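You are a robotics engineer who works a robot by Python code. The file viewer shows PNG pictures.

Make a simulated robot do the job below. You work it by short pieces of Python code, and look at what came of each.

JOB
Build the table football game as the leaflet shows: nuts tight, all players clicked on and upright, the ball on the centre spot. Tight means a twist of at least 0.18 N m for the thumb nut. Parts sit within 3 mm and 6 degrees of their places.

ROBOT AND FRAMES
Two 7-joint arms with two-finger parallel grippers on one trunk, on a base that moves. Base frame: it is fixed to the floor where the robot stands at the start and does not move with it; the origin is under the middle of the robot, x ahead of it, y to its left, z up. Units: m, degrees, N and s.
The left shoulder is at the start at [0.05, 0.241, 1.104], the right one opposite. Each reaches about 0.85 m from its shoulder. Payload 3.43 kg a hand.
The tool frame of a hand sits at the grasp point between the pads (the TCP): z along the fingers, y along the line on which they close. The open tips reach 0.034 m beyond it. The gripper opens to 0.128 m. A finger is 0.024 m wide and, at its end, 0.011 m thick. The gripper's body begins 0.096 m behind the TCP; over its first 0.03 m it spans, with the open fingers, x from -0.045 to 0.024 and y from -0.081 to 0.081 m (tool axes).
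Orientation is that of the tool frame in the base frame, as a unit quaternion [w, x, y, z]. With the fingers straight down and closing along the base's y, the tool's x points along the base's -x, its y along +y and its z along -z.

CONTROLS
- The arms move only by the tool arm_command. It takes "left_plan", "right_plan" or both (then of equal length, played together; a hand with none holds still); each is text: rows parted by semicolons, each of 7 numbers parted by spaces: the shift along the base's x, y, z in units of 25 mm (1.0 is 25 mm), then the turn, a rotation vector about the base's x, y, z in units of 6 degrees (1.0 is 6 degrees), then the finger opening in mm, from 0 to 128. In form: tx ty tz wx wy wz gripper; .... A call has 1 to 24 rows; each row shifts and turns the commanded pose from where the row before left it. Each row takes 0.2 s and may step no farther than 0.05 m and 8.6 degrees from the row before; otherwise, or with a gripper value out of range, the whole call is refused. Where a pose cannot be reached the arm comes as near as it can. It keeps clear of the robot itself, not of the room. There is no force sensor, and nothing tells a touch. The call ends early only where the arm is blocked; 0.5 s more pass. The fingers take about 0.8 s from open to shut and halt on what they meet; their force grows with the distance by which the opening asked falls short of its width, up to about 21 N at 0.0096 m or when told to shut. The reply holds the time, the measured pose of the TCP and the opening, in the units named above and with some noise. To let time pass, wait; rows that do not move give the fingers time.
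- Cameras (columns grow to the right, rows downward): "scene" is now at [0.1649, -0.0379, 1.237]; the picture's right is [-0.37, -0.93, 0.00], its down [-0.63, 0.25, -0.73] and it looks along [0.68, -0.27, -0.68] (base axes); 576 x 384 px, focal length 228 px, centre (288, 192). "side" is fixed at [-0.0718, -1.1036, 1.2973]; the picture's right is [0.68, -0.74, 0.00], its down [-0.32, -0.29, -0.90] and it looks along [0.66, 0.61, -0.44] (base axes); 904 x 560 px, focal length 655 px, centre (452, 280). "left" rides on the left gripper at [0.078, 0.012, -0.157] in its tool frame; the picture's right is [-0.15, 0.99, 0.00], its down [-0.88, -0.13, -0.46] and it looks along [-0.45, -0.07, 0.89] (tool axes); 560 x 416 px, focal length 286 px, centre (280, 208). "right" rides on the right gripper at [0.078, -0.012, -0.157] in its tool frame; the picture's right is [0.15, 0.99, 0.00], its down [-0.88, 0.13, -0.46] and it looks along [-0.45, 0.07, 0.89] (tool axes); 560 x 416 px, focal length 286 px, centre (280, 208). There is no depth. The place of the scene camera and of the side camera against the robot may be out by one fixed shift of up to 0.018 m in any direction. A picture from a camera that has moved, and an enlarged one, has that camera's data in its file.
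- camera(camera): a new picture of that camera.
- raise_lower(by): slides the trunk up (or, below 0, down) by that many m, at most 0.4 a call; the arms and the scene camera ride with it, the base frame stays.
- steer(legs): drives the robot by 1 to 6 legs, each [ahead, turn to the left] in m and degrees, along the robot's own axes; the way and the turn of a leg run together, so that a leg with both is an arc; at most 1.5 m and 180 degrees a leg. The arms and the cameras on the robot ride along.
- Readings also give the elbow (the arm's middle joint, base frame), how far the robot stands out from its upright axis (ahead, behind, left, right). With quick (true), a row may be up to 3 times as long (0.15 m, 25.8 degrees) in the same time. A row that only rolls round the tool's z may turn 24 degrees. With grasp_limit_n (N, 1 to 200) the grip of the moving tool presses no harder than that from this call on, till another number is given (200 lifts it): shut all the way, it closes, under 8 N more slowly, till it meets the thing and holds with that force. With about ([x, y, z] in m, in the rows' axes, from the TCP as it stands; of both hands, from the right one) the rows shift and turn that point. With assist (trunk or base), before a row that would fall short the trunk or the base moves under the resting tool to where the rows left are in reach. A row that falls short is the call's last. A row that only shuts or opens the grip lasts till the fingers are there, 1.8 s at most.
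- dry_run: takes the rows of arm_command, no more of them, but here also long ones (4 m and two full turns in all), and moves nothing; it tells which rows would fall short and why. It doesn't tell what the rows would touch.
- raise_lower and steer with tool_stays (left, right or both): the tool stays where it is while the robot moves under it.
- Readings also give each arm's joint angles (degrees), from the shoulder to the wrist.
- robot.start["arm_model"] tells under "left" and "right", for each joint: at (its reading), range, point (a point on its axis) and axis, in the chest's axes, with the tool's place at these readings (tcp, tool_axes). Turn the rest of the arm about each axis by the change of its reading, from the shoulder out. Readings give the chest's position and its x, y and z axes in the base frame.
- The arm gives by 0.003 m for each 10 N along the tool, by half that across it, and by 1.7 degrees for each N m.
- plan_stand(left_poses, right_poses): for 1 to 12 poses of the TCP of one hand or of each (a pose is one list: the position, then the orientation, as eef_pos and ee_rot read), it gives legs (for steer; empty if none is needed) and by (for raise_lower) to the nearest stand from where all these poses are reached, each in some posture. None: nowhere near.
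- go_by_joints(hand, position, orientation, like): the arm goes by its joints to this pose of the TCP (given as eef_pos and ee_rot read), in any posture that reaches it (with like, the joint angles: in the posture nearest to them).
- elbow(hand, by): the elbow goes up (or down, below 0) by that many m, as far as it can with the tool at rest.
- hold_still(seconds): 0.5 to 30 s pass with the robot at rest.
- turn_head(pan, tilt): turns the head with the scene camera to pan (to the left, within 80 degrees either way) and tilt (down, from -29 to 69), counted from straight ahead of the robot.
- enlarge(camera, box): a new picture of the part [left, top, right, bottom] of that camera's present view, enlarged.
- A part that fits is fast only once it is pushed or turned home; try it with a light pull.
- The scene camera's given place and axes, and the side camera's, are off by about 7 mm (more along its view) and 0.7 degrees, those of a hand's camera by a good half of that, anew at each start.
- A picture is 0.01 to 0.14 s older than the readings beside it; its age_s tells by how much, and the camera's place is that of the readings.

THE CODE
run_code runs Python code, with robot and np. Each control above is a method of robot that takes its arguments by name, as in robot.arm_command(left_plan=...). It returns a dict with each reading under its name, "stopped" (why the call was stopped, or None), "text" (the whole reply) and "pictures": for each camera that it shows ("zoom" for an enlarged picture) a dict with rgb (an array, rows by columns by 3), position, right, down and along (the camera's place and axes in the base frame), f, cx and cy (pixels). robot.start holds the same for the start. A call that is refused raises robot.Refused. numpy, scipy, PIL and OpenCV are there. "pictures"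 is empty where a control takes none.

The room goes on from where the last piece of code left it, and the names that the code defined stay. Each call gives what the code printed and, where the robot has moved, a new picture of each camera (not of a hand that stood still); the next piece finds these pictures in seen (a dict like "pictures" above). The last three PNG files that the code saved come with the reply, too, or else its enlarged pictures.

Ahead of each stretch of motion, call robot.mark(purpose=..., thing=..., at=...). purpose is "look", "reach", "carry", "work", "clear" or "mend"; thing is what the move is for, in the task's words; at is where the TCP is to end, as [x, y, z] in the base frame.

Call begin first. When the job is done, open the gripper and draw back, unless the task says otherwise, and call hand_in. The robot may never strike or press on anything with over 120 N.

Request:
begin()

```text
The code runs in /workdir/runs/start0.
t: 0.0
left_eef_pos: [0.4332, 0.0861, 1.1055]
left_ee_rot: [0.0, -0.001, 1.0, 0.0]
left_grip_width: 0.1279
left_joint angles: [116.9, 22.5, -82.9, 85.2, -65.6, 108.4, -111.6]
left_elbow: [0.3117, 0.3404, 1.2398]
right_eef_pos: [0.3018, -0.2174, 1.1255]
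right_ee_rot: [0.001, 0.0, 1.0, 0.0]
right_grip_width: 0.1283
right_joint angles: [-7.8, 138.4, 44.4, 114.9, -34.4, 91.0, -131.0]
right_elbow: [0.0999, -0.4375, 1.3388]
trunk travel left (down, up): [-0.275, 0.126]
robot x, y, heading: [0.0064, -0.0017, 0.0]
stands out: [0.477, 0.28, 0.405, 0.509]
chest position: [-0.0008, -0.0004, 1.1036]
chest axes: [[1.0, 0.0, 0.0], [0.0, 1.0, 0.0], [0.0, 0.0, 1.0]]
head pan, tilt: [-21.8, 42.8]
at 0 s; pictures: scene, right, left, side
```

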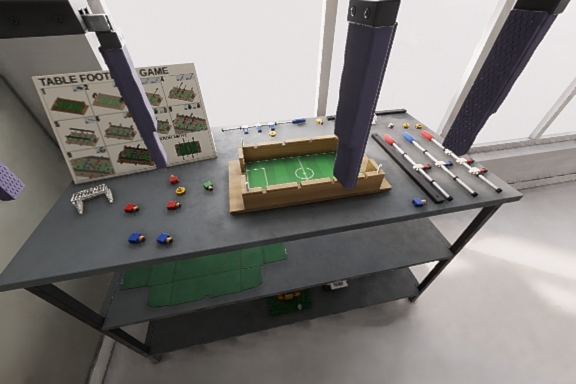

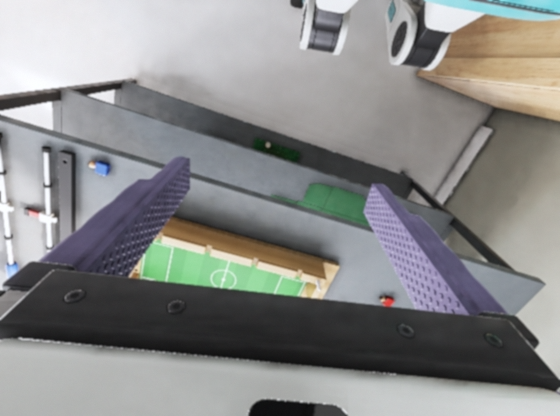

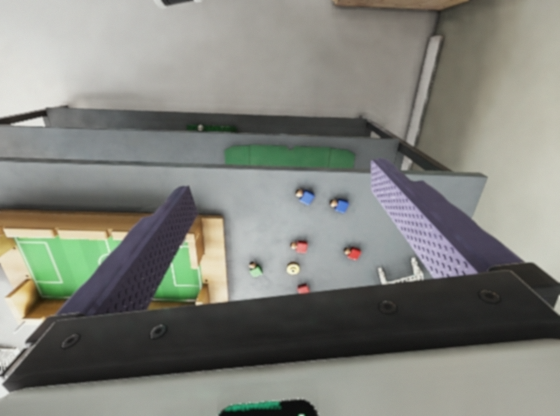

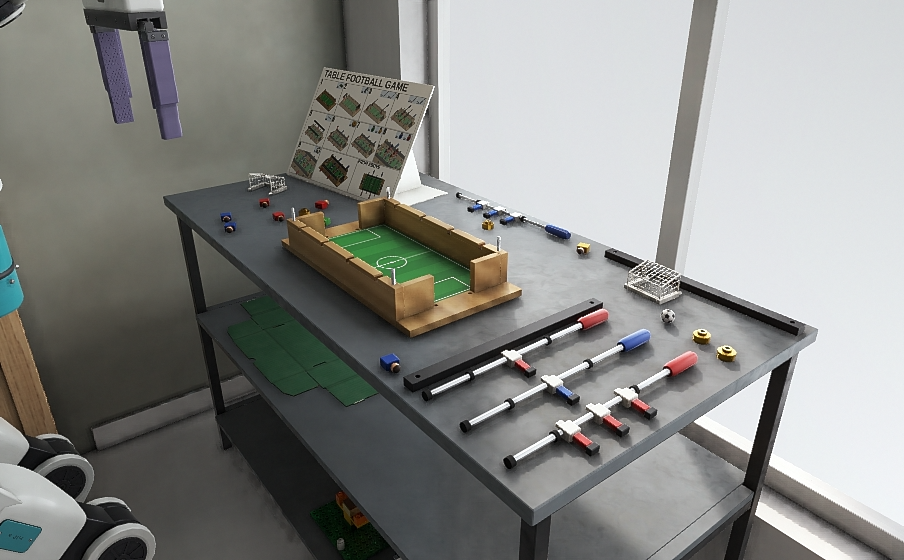

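```python
print(robot.start.keys())
for k,v in robot.start.items():
    if k not in('pictures','text'): print(k,v)
for k,p in robot.start['pictures'].items():
    print(k,{a:(b if a!='rgb' else b.shape) for a,b in p.items()})
r=robot.enlarge(camera='side',box=[280,55,440,215])
r=robot.enlarge(camera='scene',box=[25,55,225,190])
print(r['text'])
```

```text
dict_keys(['stopped', 'text', 't', 'left_eef_pos', 'left_ee_rot', 'left_grip_width', 'left_joint angles', 'left_elbow', 'right_eef_pos', 'right_ee_rot', 'right_grip_width', 'right_joint angles', 'right_elbow', 'trunk travel left (down, up)', 'robot x, y, heading', 'stands out', 'chest position', 'chest axes', 'head pan, tilt', 'pictures', 'arm_model'])
stopped None
t 0.0
left_eef_pos [0.4332, 0.0861, 1.1055]
left_ee_rot [0.0, -0.001, 1.0, 0.0]
left_grip_width 0.1279
left_joint angles [116.9, 22.5, -82.9, 85.2, -65.6, 108.4, -111.6]
left_elbow [0.3117, 0.3404, 1.2398]
right_eef_pos [0.3018, -0.2174, 1.1255]
right_ee_rot [0.001, 0.0, 1.0, 0.0]
right_grip_width 0.1283
right_joint angles [-7.8, 138.4, 44.4, 114.9, -34.4, 91.0, -131.0]
right_elbow [0.0999, -0.4375, 1.3388]
trunk travel left (down, up) [-0.275, 0.126]
robot x, y, heading [0.0064, -0.0017, 0.0]
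stands out [0.477, 0.28, 0.405, 0.509]
chest position [-0.0008, -0.0004, 1.1036]
chest axes [[1.0, 0.0, 0.0], [0.0, 1.0, 0.0], [0.0, 0.0, 1.0]]
head pan, tilt [-21.8, 42.8]
arm_model {'left': {'at': [116.86, 22.46, -82.87, 85.23, -65.58, 108.36, -111.58], 'range': [[-66.0, 170.0], [-23.0, 147.0], [-147.0, 147.0], [2.0, 144.0], [-164.0, 164.0], [-115.0, 115.0], [-172.0, 172.0]], 'point': [[0.05, 0.1768, 0.0], [0.05, 0.2412, 0.0], [0.1267, 0.2767, 0.0388], [0.3112, 0.3413, 0.1351], [0.3608, 0.2657, 0.1732], [0.4321, 0.0858, 0.2377], [0.4321, 0.0858, 0.1827]], 'axis': [[0.0, -1.0, 0.0], [-0.4518, 0.0, 0.8921], [-0.8244, -0.3821, -0.4175], [0.4906, -0.1148, -0.8638], [-0.3497, 0.882, -0.3158], [0.9296, 0.3687, 0.0003], [-0.0006, 0.0007, 1.0]], 'slides': [False, False, False, False, False, False, False], 'tcp': [0.4322, 0.0856, 0.0017], 'tool_axes': [[-1.0, -0.0009, -0.0006], [-0.0009, 1.0, -0.0007], [0.0006, -0.0007, -1.0]]}, 'right': {'at': [-7.79, 138.36, 44.36, 114.95, -34.44, 90.98, -131.05], 'range': [[-66.0, 170.0], [-23.0, 147.0], [-147.0, 147.0], [2.0, 144.0], [-164.0, 164.0], [-115.0, 115.0], [-172.0, 172.0]], 'point': [[0.05, -0.1767, 0.0], [0.05, -0.2411, 0.0], [0.0594, -0.3029, 0.0689], [0.0968, -0.4367, 0.2368], [0.1682, -0.3719, 0.2549], [0.3022, -0.2181, 0.2584], [0.3022, -0.2181, 0.2034]], 'axis': [[0.0, -1.0, 0.0], [-0.9908, 0.0, 0.1356], [0.1013, -0.6645, 0.7404], [-0.6283, 0.5343, 0.5655], [0.6566, 0.754, 0.0172], [-0.7541, 0.6567, -0.0001], [0.0001, 0.0, -1.0]], 'slides': [False, False, False, False, False, False, False], 'tcp': [0.3022, -0.2181, 0.0224], 'tool_axes': [[-1.0, 0.0001, -0.0001], [0.0001, 1.0, 0.0], [0.0001, 0.0, -1.0]]}}
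scene {'position': array([ 0.1649, -0.0379,  1.237 ]), 'right': array([-0.3711, -0.9286,  0.    ]), 'down': array([-0.6304,  0.252 , -0.7342]), 'along': array([ 0.6818, -0.2725, -0.6789]), 'f': 227.8, 'cx': 288.0, 'cy': 192.0, 'age_s': 0.078, 'rgb': (384, 576, 3)}
right {'position': array([ 0.2241, -0.2306,  1.2836]), 'right': array([-1.466e-01,  9.892e-01,  4.000e-04]), 'down': array([0.8804, 0.1302, 0.4559]), 'along': array([ 0.4509,  0.0672, -0.8901]), 'f': 285.7, 'cx': 280.0, 'cy': 208.0, 'age_s': 0.108, 'rgb': (416, 560, 3)}
left {'position': array([0.3549, 0.097 , 1.2616]), 'right': array([1.463e-01, 9.893e-01, 3.000e-04]), 'down': array([ 0.8803, -0.1303,  0.4562]), 'along': array([ 0.4513, -0.0665, -0.8899]), 'f': 285.7, 'cx': 280.0, 'cy': 208.0, 'age_s': 0.106, 'rgb': (416, 560, 3)}
side {'position': array([-0.0718, -1.1036,  1.2973]), 'right': array([ 0.6768, -0.7362,  0.    ]), 'down': array([-0.3205, -0.2947, -0.9003]), 'along': array([ 0.6627,  0.6093, -0.4354]), 'f': 655.1, 'cx': 452.0, 'cy': 280.0, 'age_s': 0.084, 'rgb': (560, 904, 3)}
2.84 times; it has an f, cx and cy of its own
at 0 s; pictures: 002_zoom.png, 003_zoom.png
```

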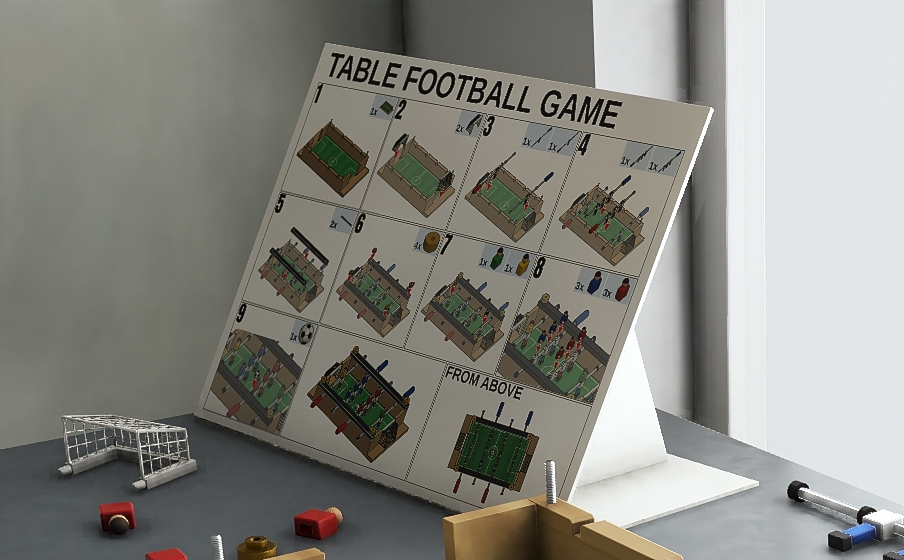

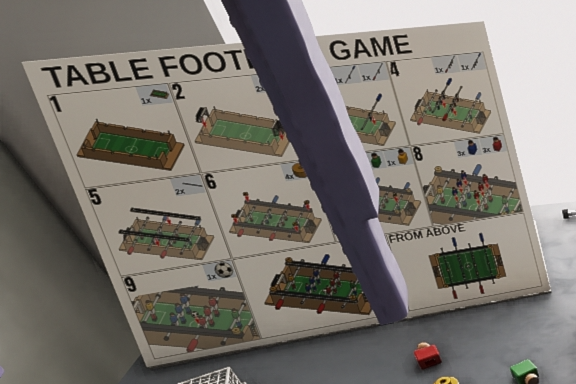

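```python
from PIL import Image
import cv2
def zoom(cam,box,name=None,scale=1):
    r=robot.enlarge(camera=cam,box=[int(b) for b in box])
    p=r['pictures']['zoom']
    if name:
        im=Image.fromarray(p['rgb'])
        if scale!=1: im=im.resize((int(im.width*scale),int(im.height*scale)),Image.LANCZOS)
        im.save(name)
    return p
zoom('scene',[38,80,134,144],'a.png',2)
zoom('scene',[125,70,221,134],'b.png',2)
zoom('scene',[55,120,151,184],'c.png',2)
```

```text
at 0 s; pictures: a.png, b.png, c.png
```

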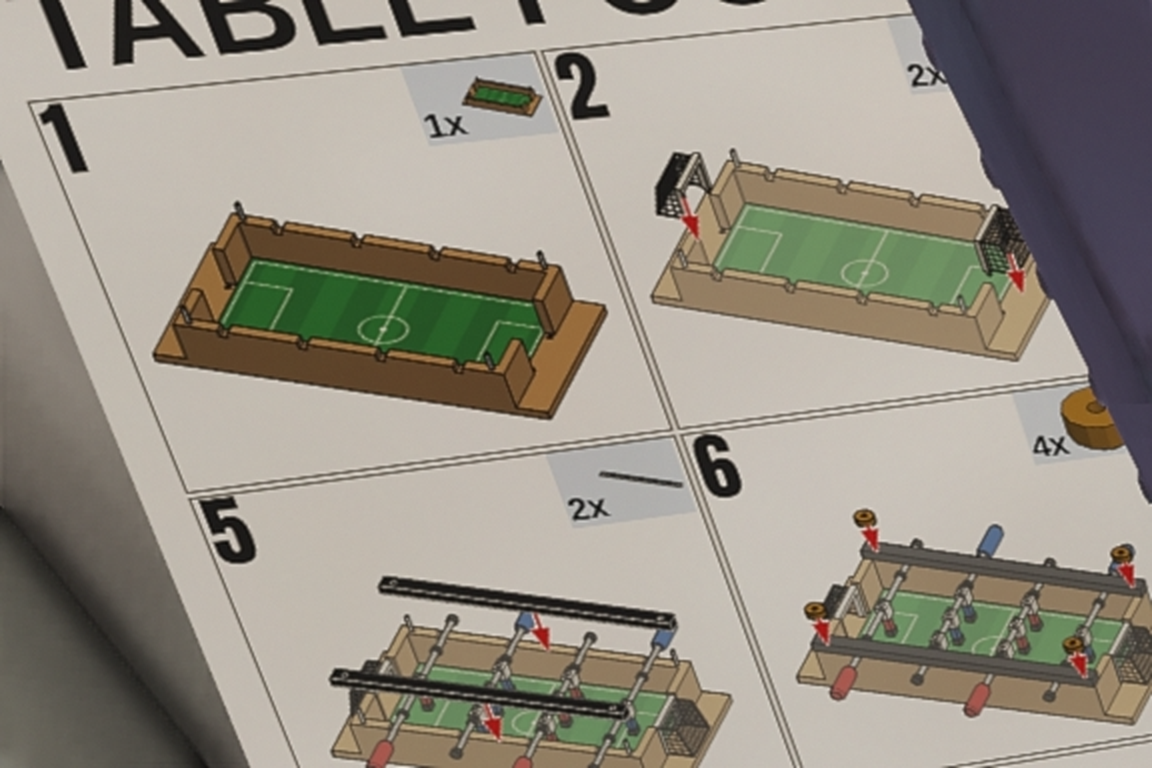

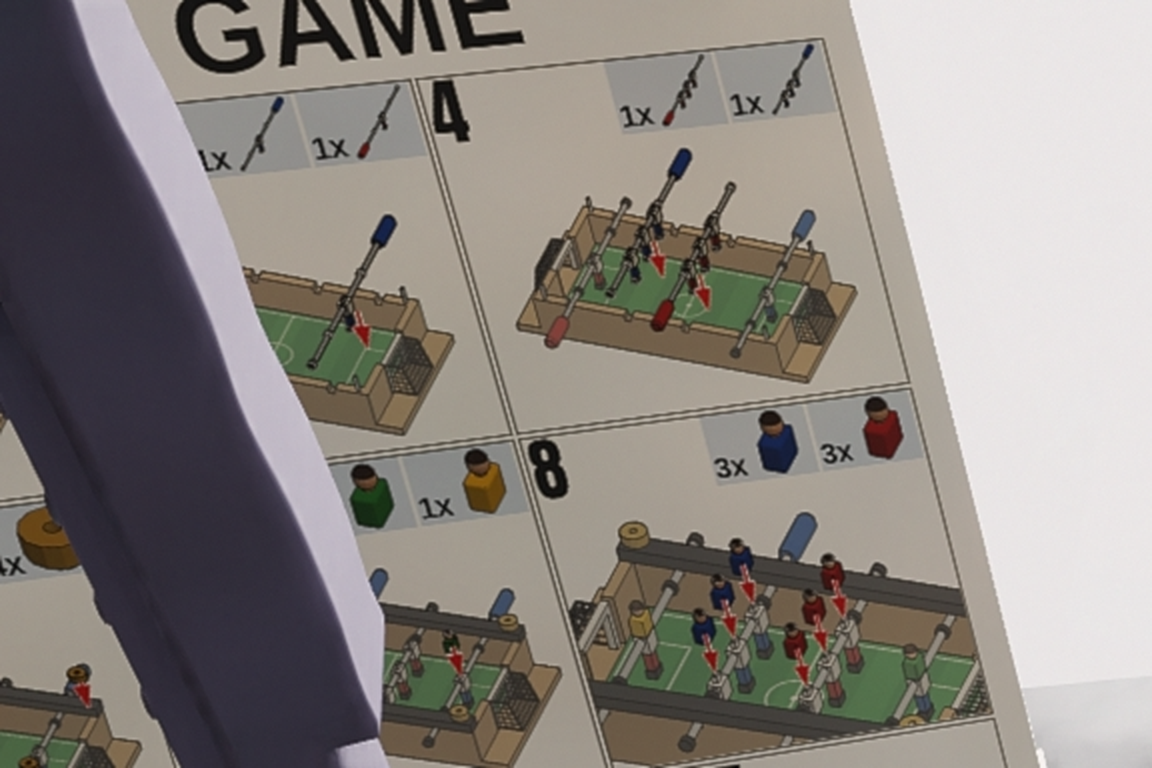

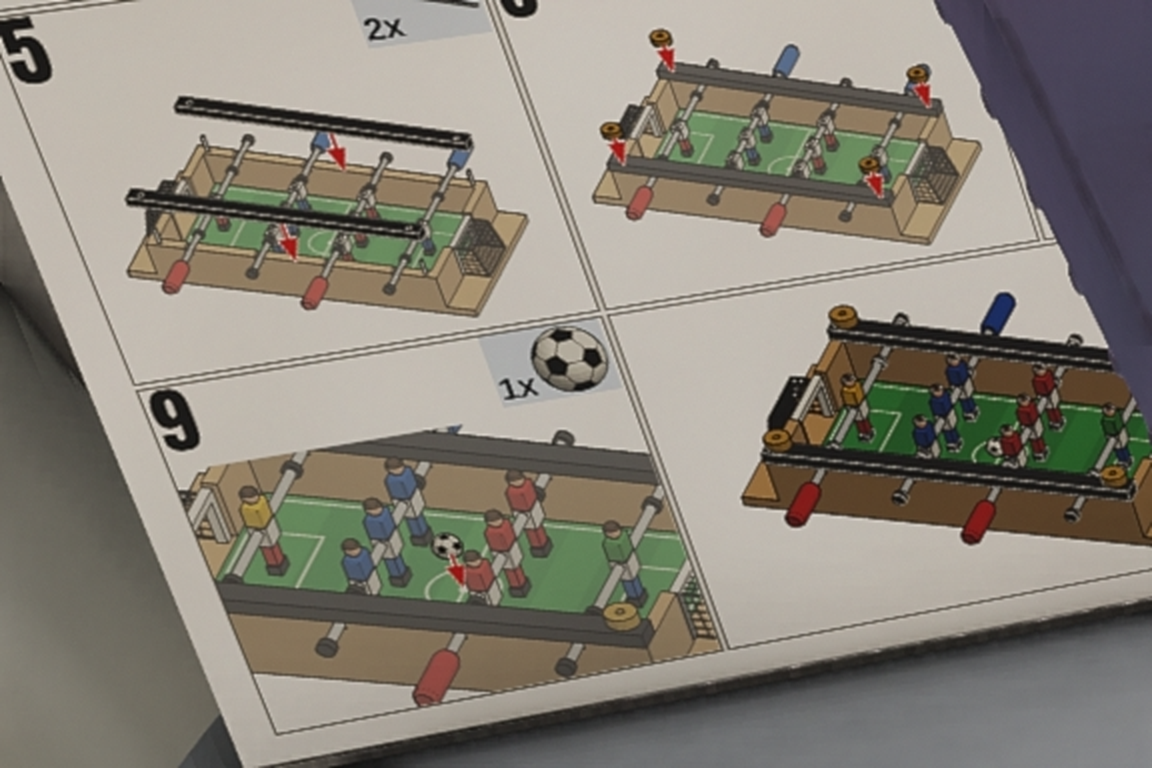

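```python
zoom('scene',[130,110,226,174],'a.png',2)
p=zoom('side',[285,80,435,173],'b.png',1.8)
p=zoom('side',[285,120,435,213],'c.png',1.8)
```

```text
at 0 s; pictures: a.png, b.png, c.png
```

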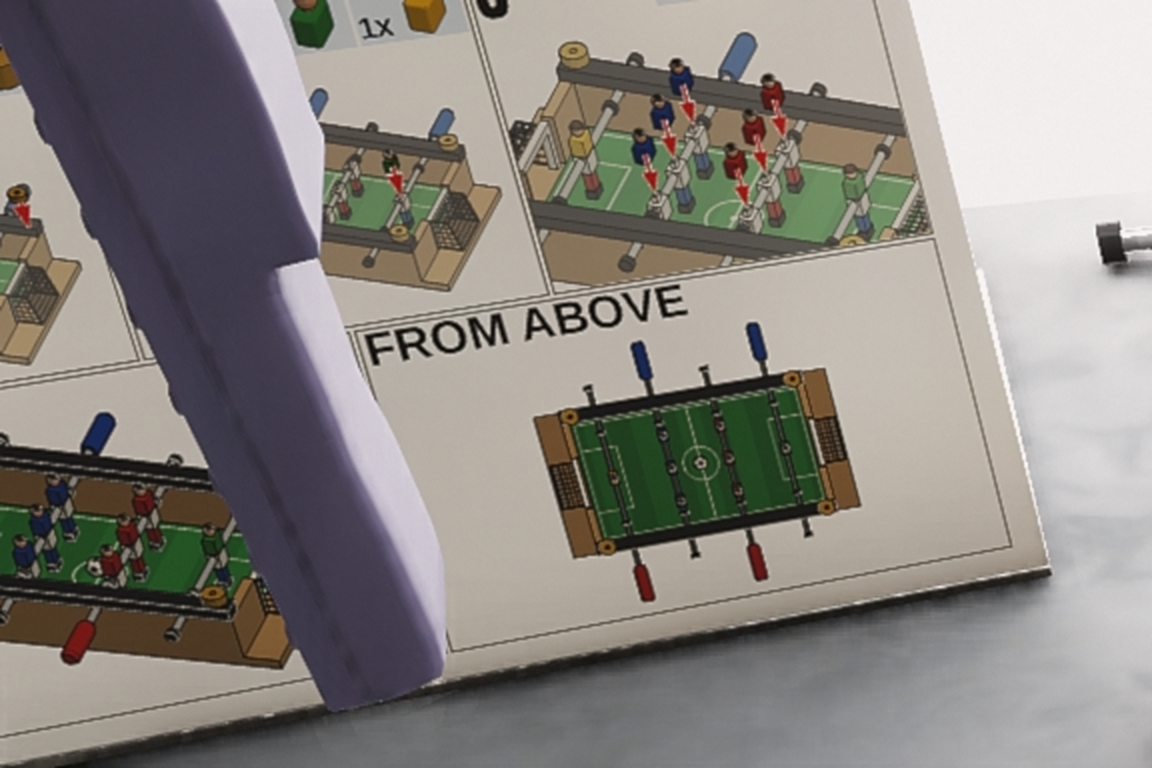

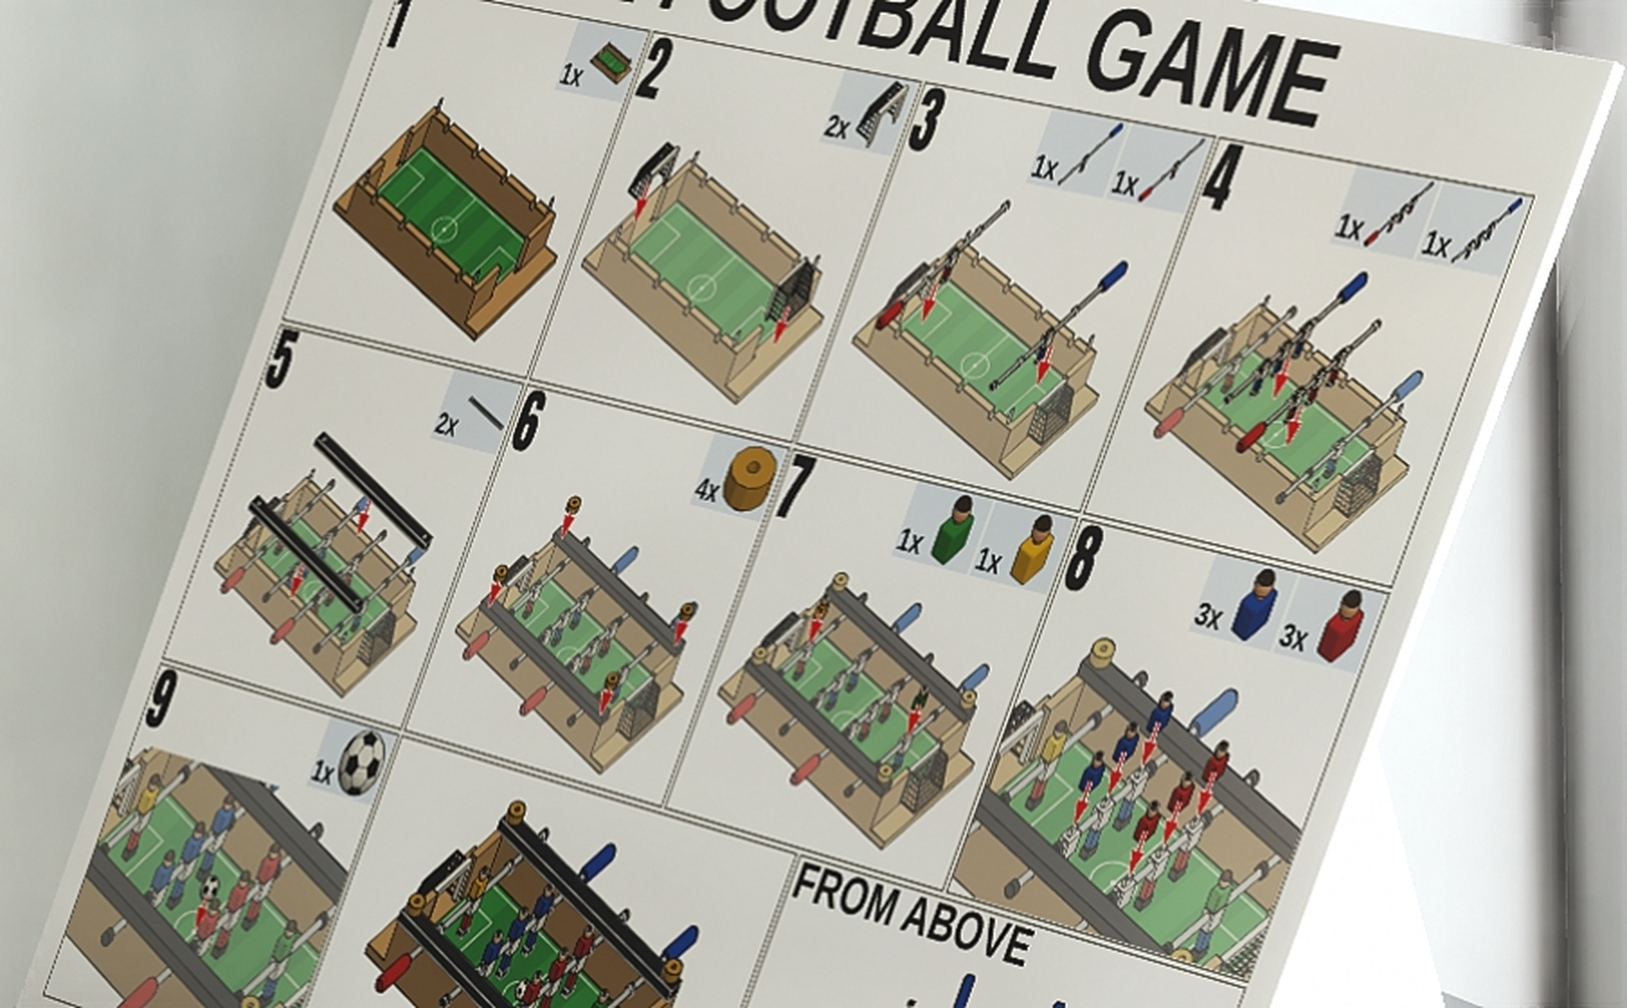

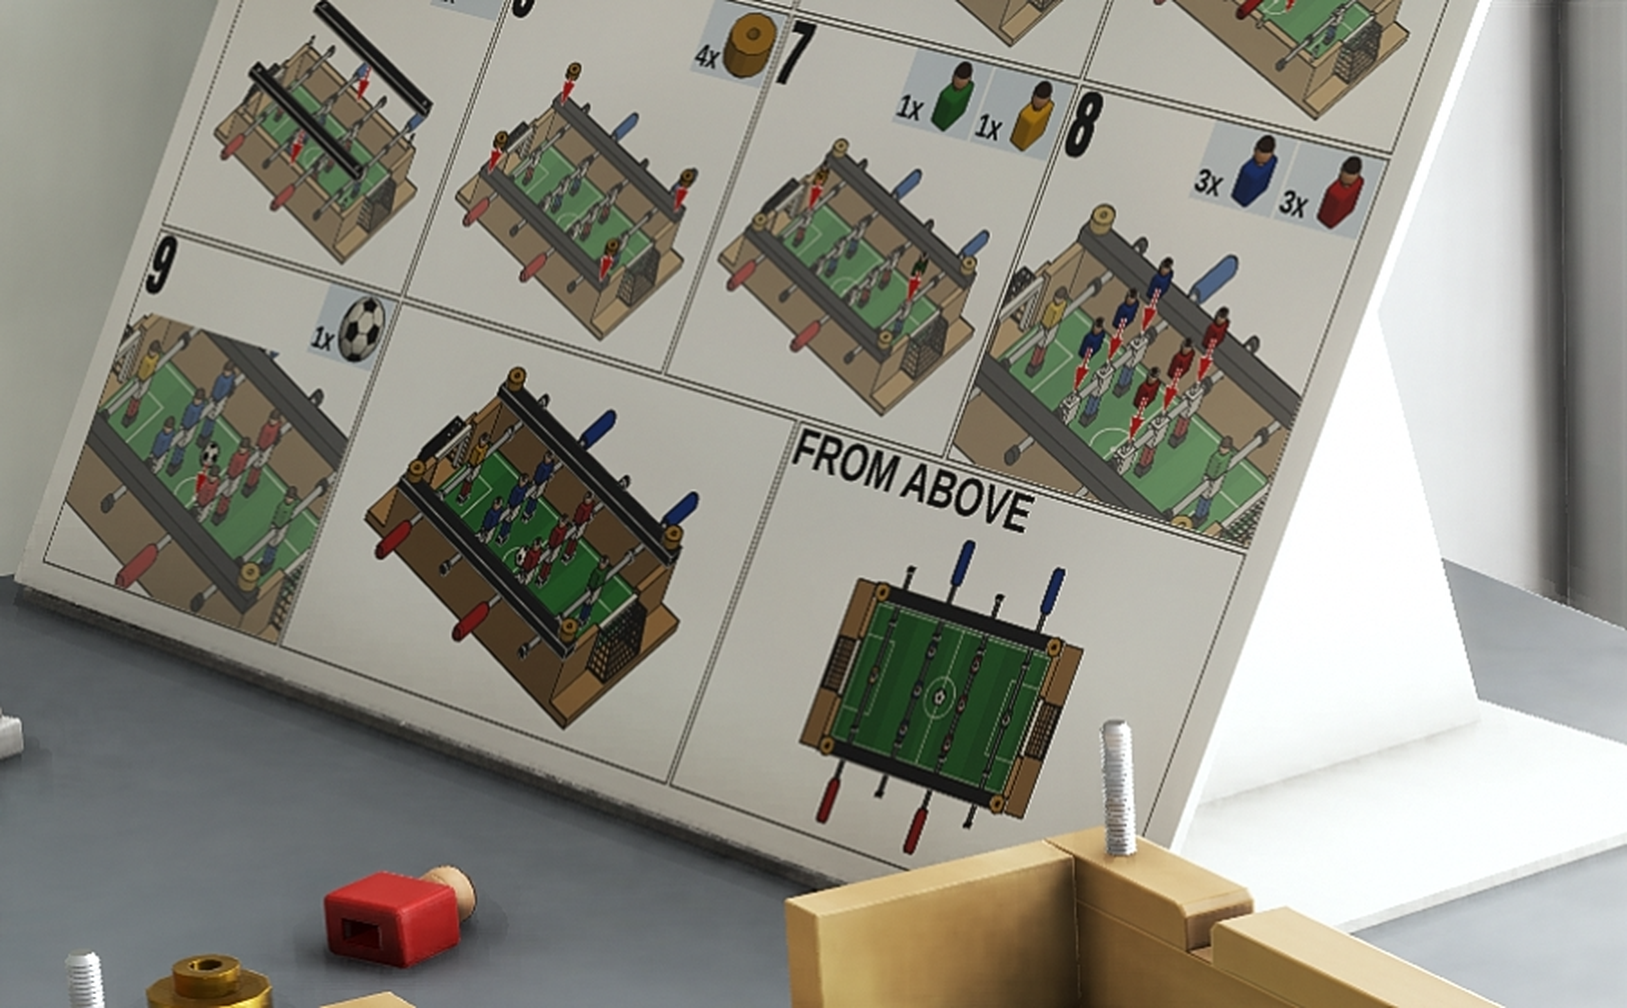

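```python
zoom('side',[200,160,350,253],'a.png',1.6)
zoom('side',[270,170,540,345],'b.png',1.6)
zoom('side',[370,290,720,500],'c.png',1.6)
```

```text
at 0 s; pictures: a.png, b.png, c.png
```

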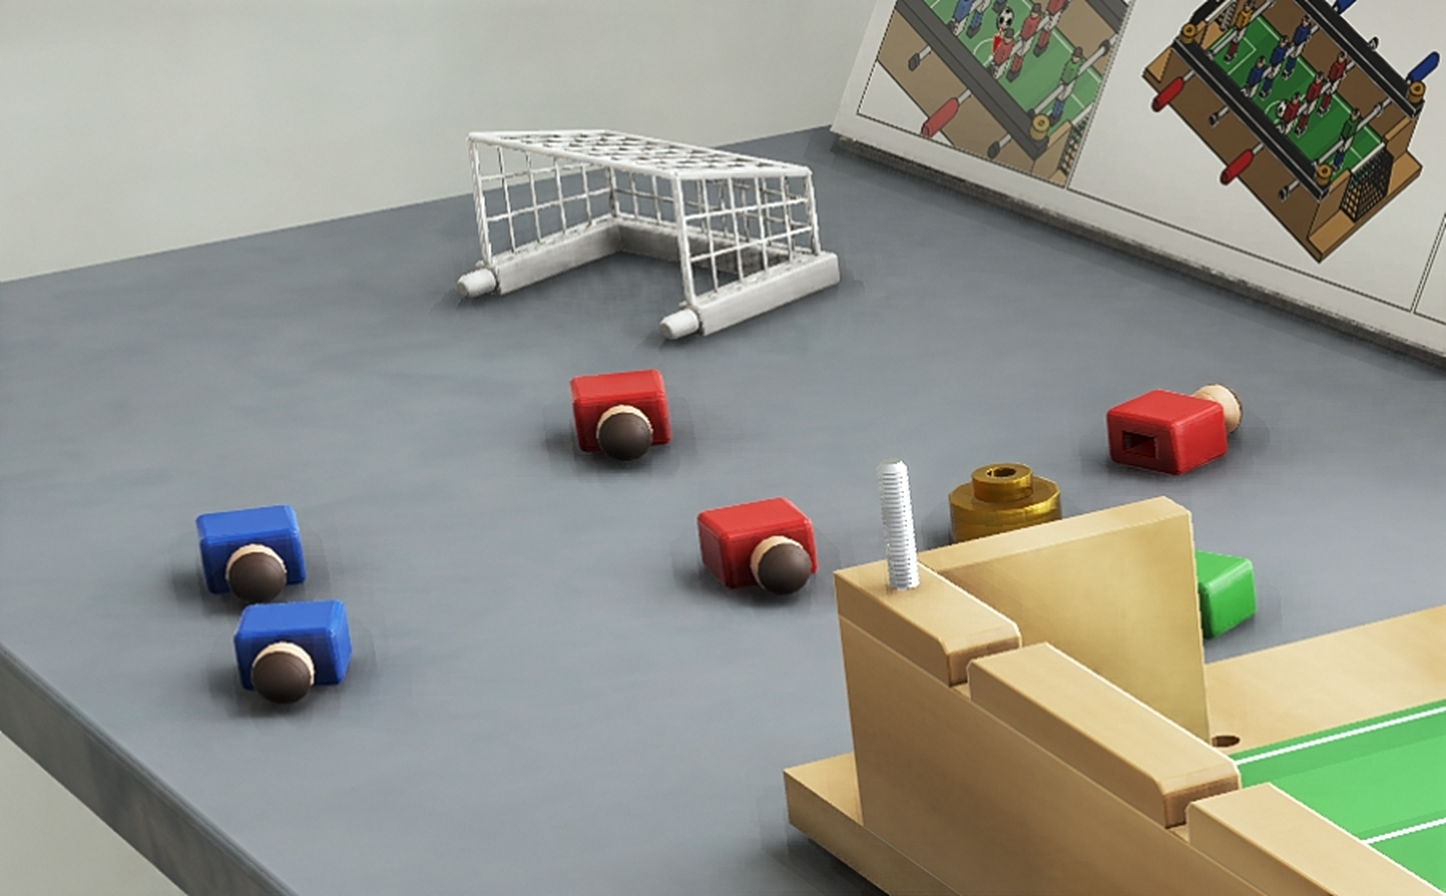

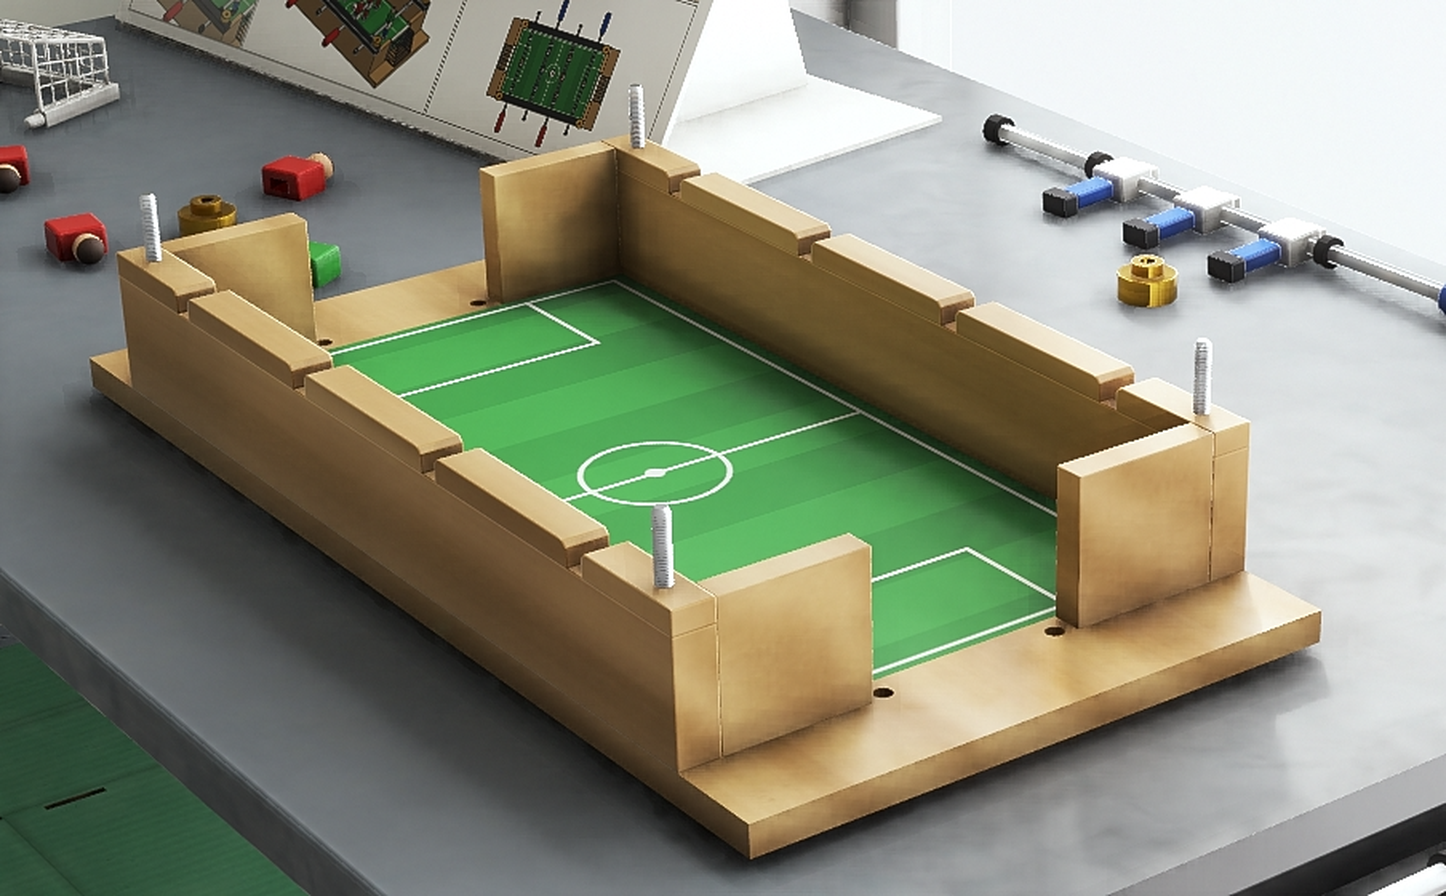

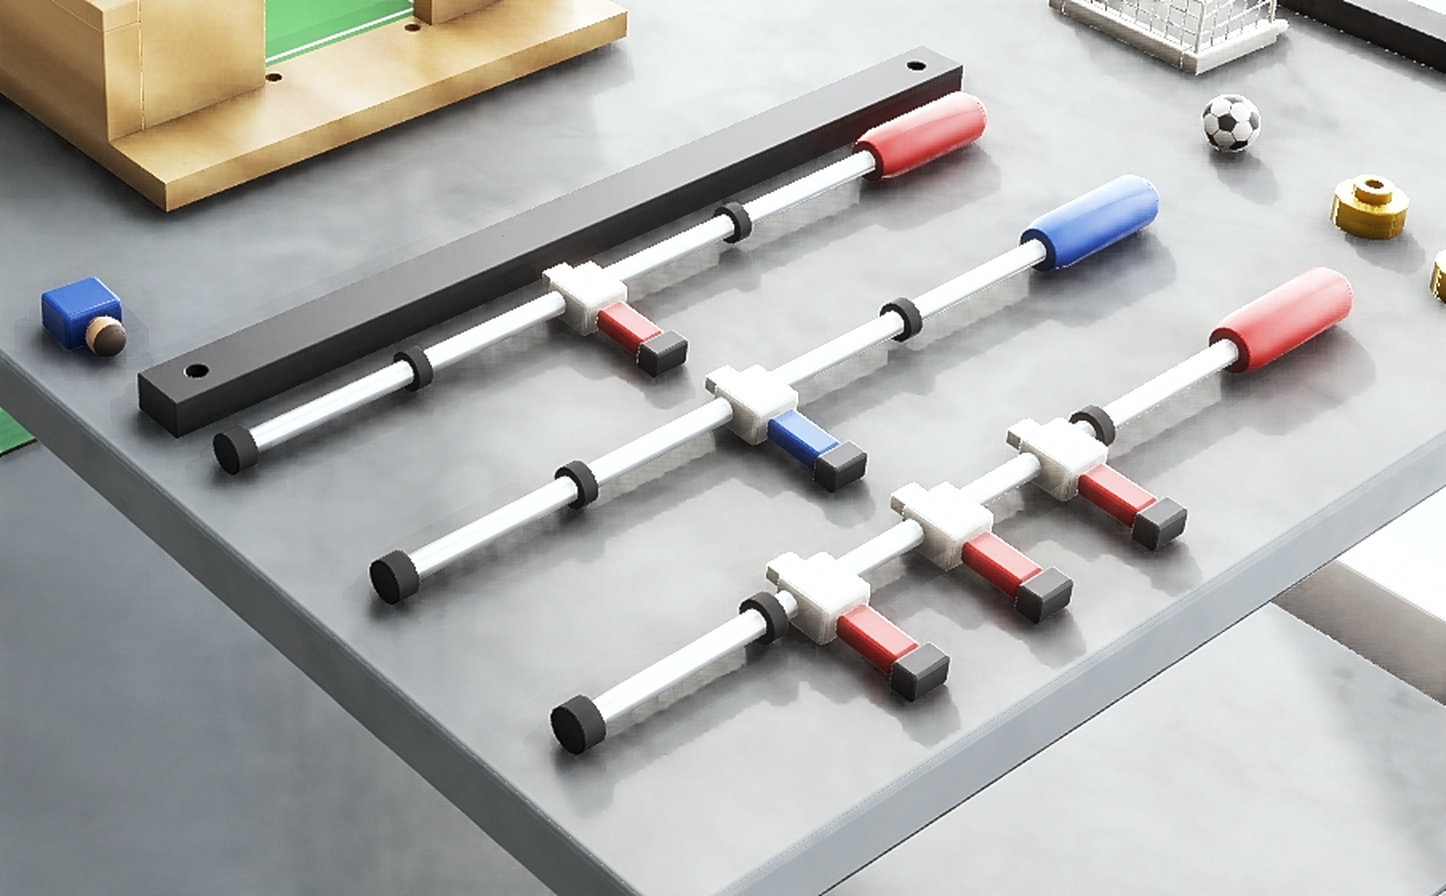

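```python
zoom('side',[448,175,598,268],'a.png',1.6)
zoom('side',[595,240,745,333],'b.png',1.6)
zoom('side',[660,285,810,378],'c.png',1.6)
```

```text
at 0 s; pictures: a.png, b.png, c.png
```

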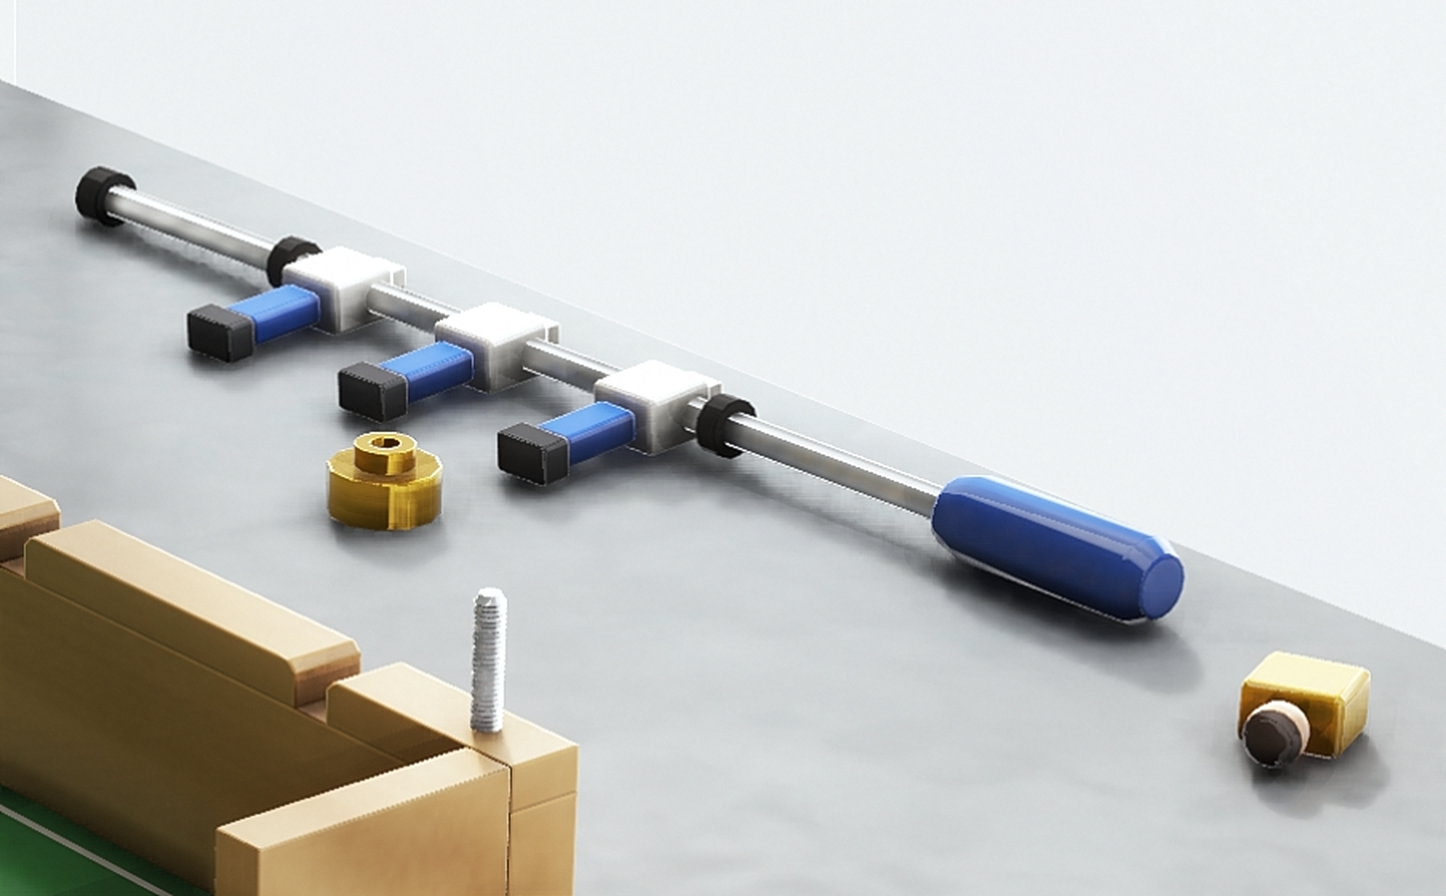

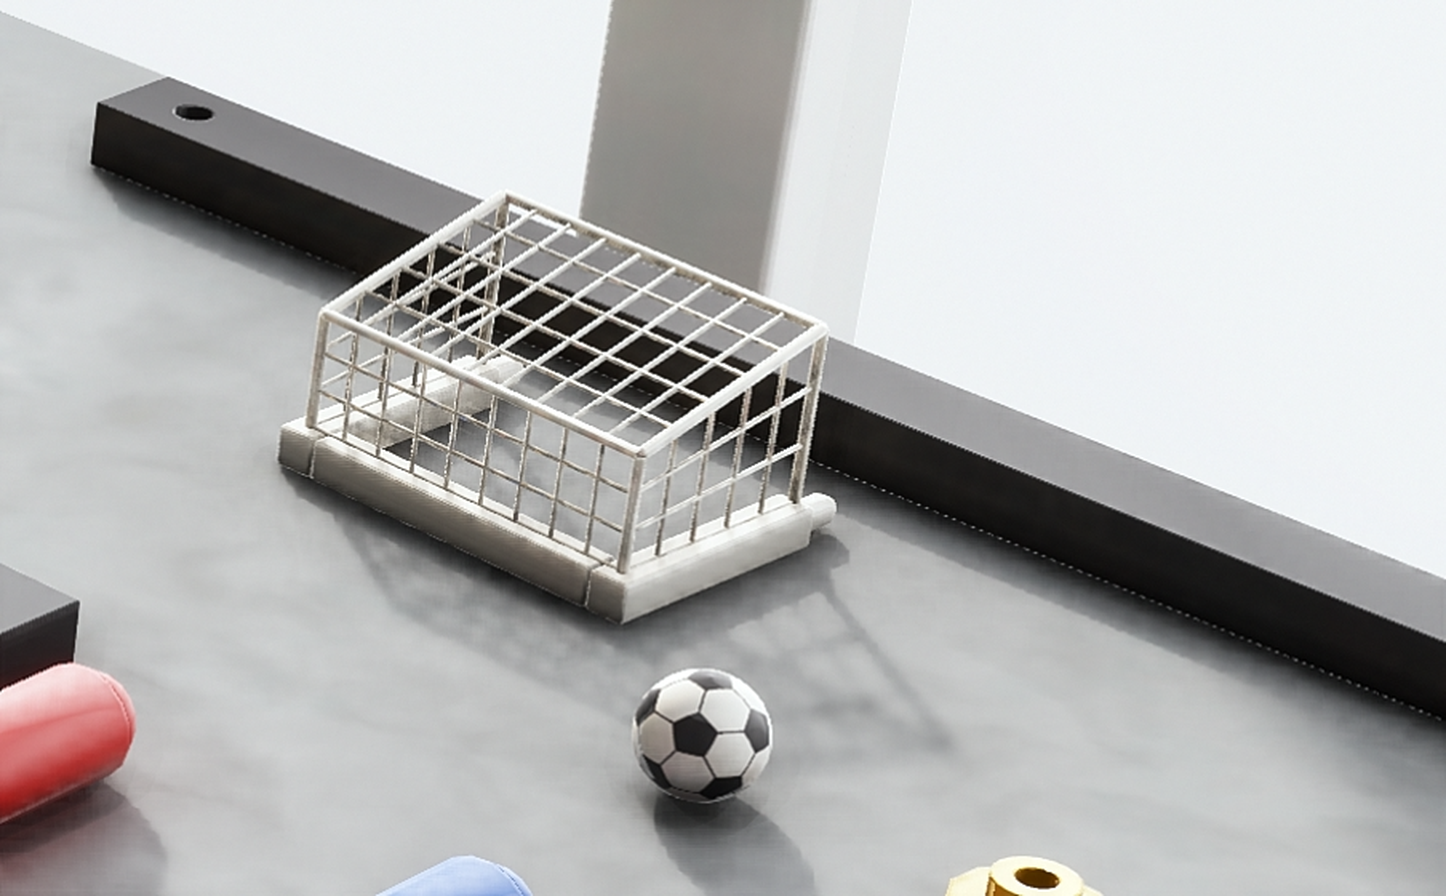

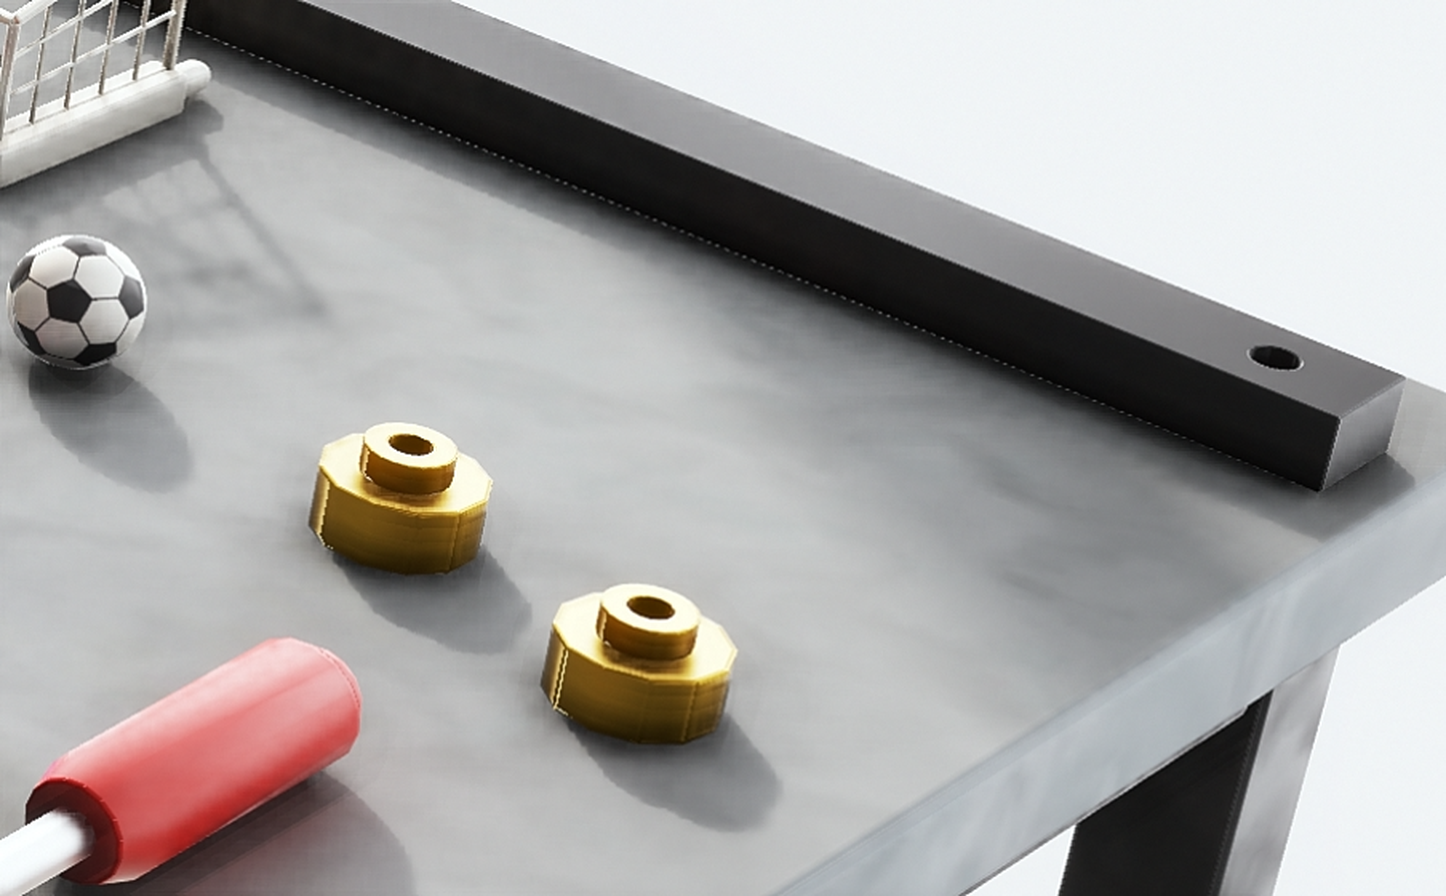

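```python
import time, pickle, os
from scipy.spatial.transform import Rotation as Rot
from scipy.optimize import least_squares
np.set_printoptions(precision=4,suppress=True,linewidth=160)
SZ={'scene':(576,384),'side':(904,560),'left':(560,416),'right':(560,416)}
t0=time.time()
p=zoom('scene',[220,120,316,184])
print({k:(v if k!='rgb' else v.shape) for k,v in p.items()},time.time()-t0)
p=zoom('side',[220,120,370,213])
print({k:(v if k!='rgb' else v.shape) for k,v in p.items()})
p=zoom('left',[220,120,313,189])
print({k:(v if k!='rgb' else v.shape) for k,v in p.items()})
p=zoom('left',[220,120,270,189])
print({k:(v if k!='rgb' else v.shape) for k,v in p.items()})
r=robot.camera(camera='left'); print(r.keys(), r['text'])
print(os.getcwd(), os.listdir('.'))
zoom('scene',[215,105,407,233],'a.png',2.5)
zoom('scene',[350,95,530,215],'b.png',2.5)
zoom('scene',[60,150,240,270],'c.png',2.5)
```

```text
{'position': array([ 0.1649, -0.0379,  1.237 ]), 'right': array([-0.3711, -0.9286,  0.    ]), 'down': array([-0.6304,  0.252 , -0.7342]), 'along': array([ 0.6818, -0.2725, -0.6789]), 'f': 1366.7, 'cx': 408.0, 'cy': 432.0, 'age_s': 0.078, 'rgb': (384, 576, 3)} 0.9434189796447754
{'position': array([-0.0718, -1.1036,  1.2973]), 'right': array([ 0.6768, -0.7362,  0.    ]), 'down': array([-0.3205, -0.2947, -0.9003]), 'along': array([ 0.6627,  0.6093, -0.4354]), 'f': 3944.8, 'cx': 1397.4, 'cy': 963.4, 'age_s': 0.084, 'rgb': (560, 904, 3)}
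{'position': array([0.3549, 0.097 , 1.2616]), 'right': array([0.1463, 0.9893, 0.0003]), 'down': array([ 0.8803, -0.1303,  0.4562]), 'along': array([ 0.4513, -0.0665, -0.8899]), 'f': 1720.3, 'cx': 361.3, 'cy': 530.2, 'age_s': 0.106, 'rgb': (416, 560, 3)}
{'position': array([0.3549, 0.097 , 1.2616]), 'right': array([0.1463, 0.9893, 0.0003]), 'down': array([ 0.8803, -0.1303,  0.4562]), 'along': array([ 0.4513, -0.0665, -0.8899]), 'f': 1722.5, 'cx': 491.0, 'cy': 530.6, 'age_s': 0.106, 'rgb': (416, 560, 3)}
dict_keys(['stopped', 'text', 'taken', 'pictures']) taken
/workdir/runs/start0 ['now.json', '.link', '.new', 'a.png', '.mark', 'c.png', '.shown', 'printed.txt', 'pics', 'b.png']
at 0 s; pictures: a.png, b.png, c.png
```

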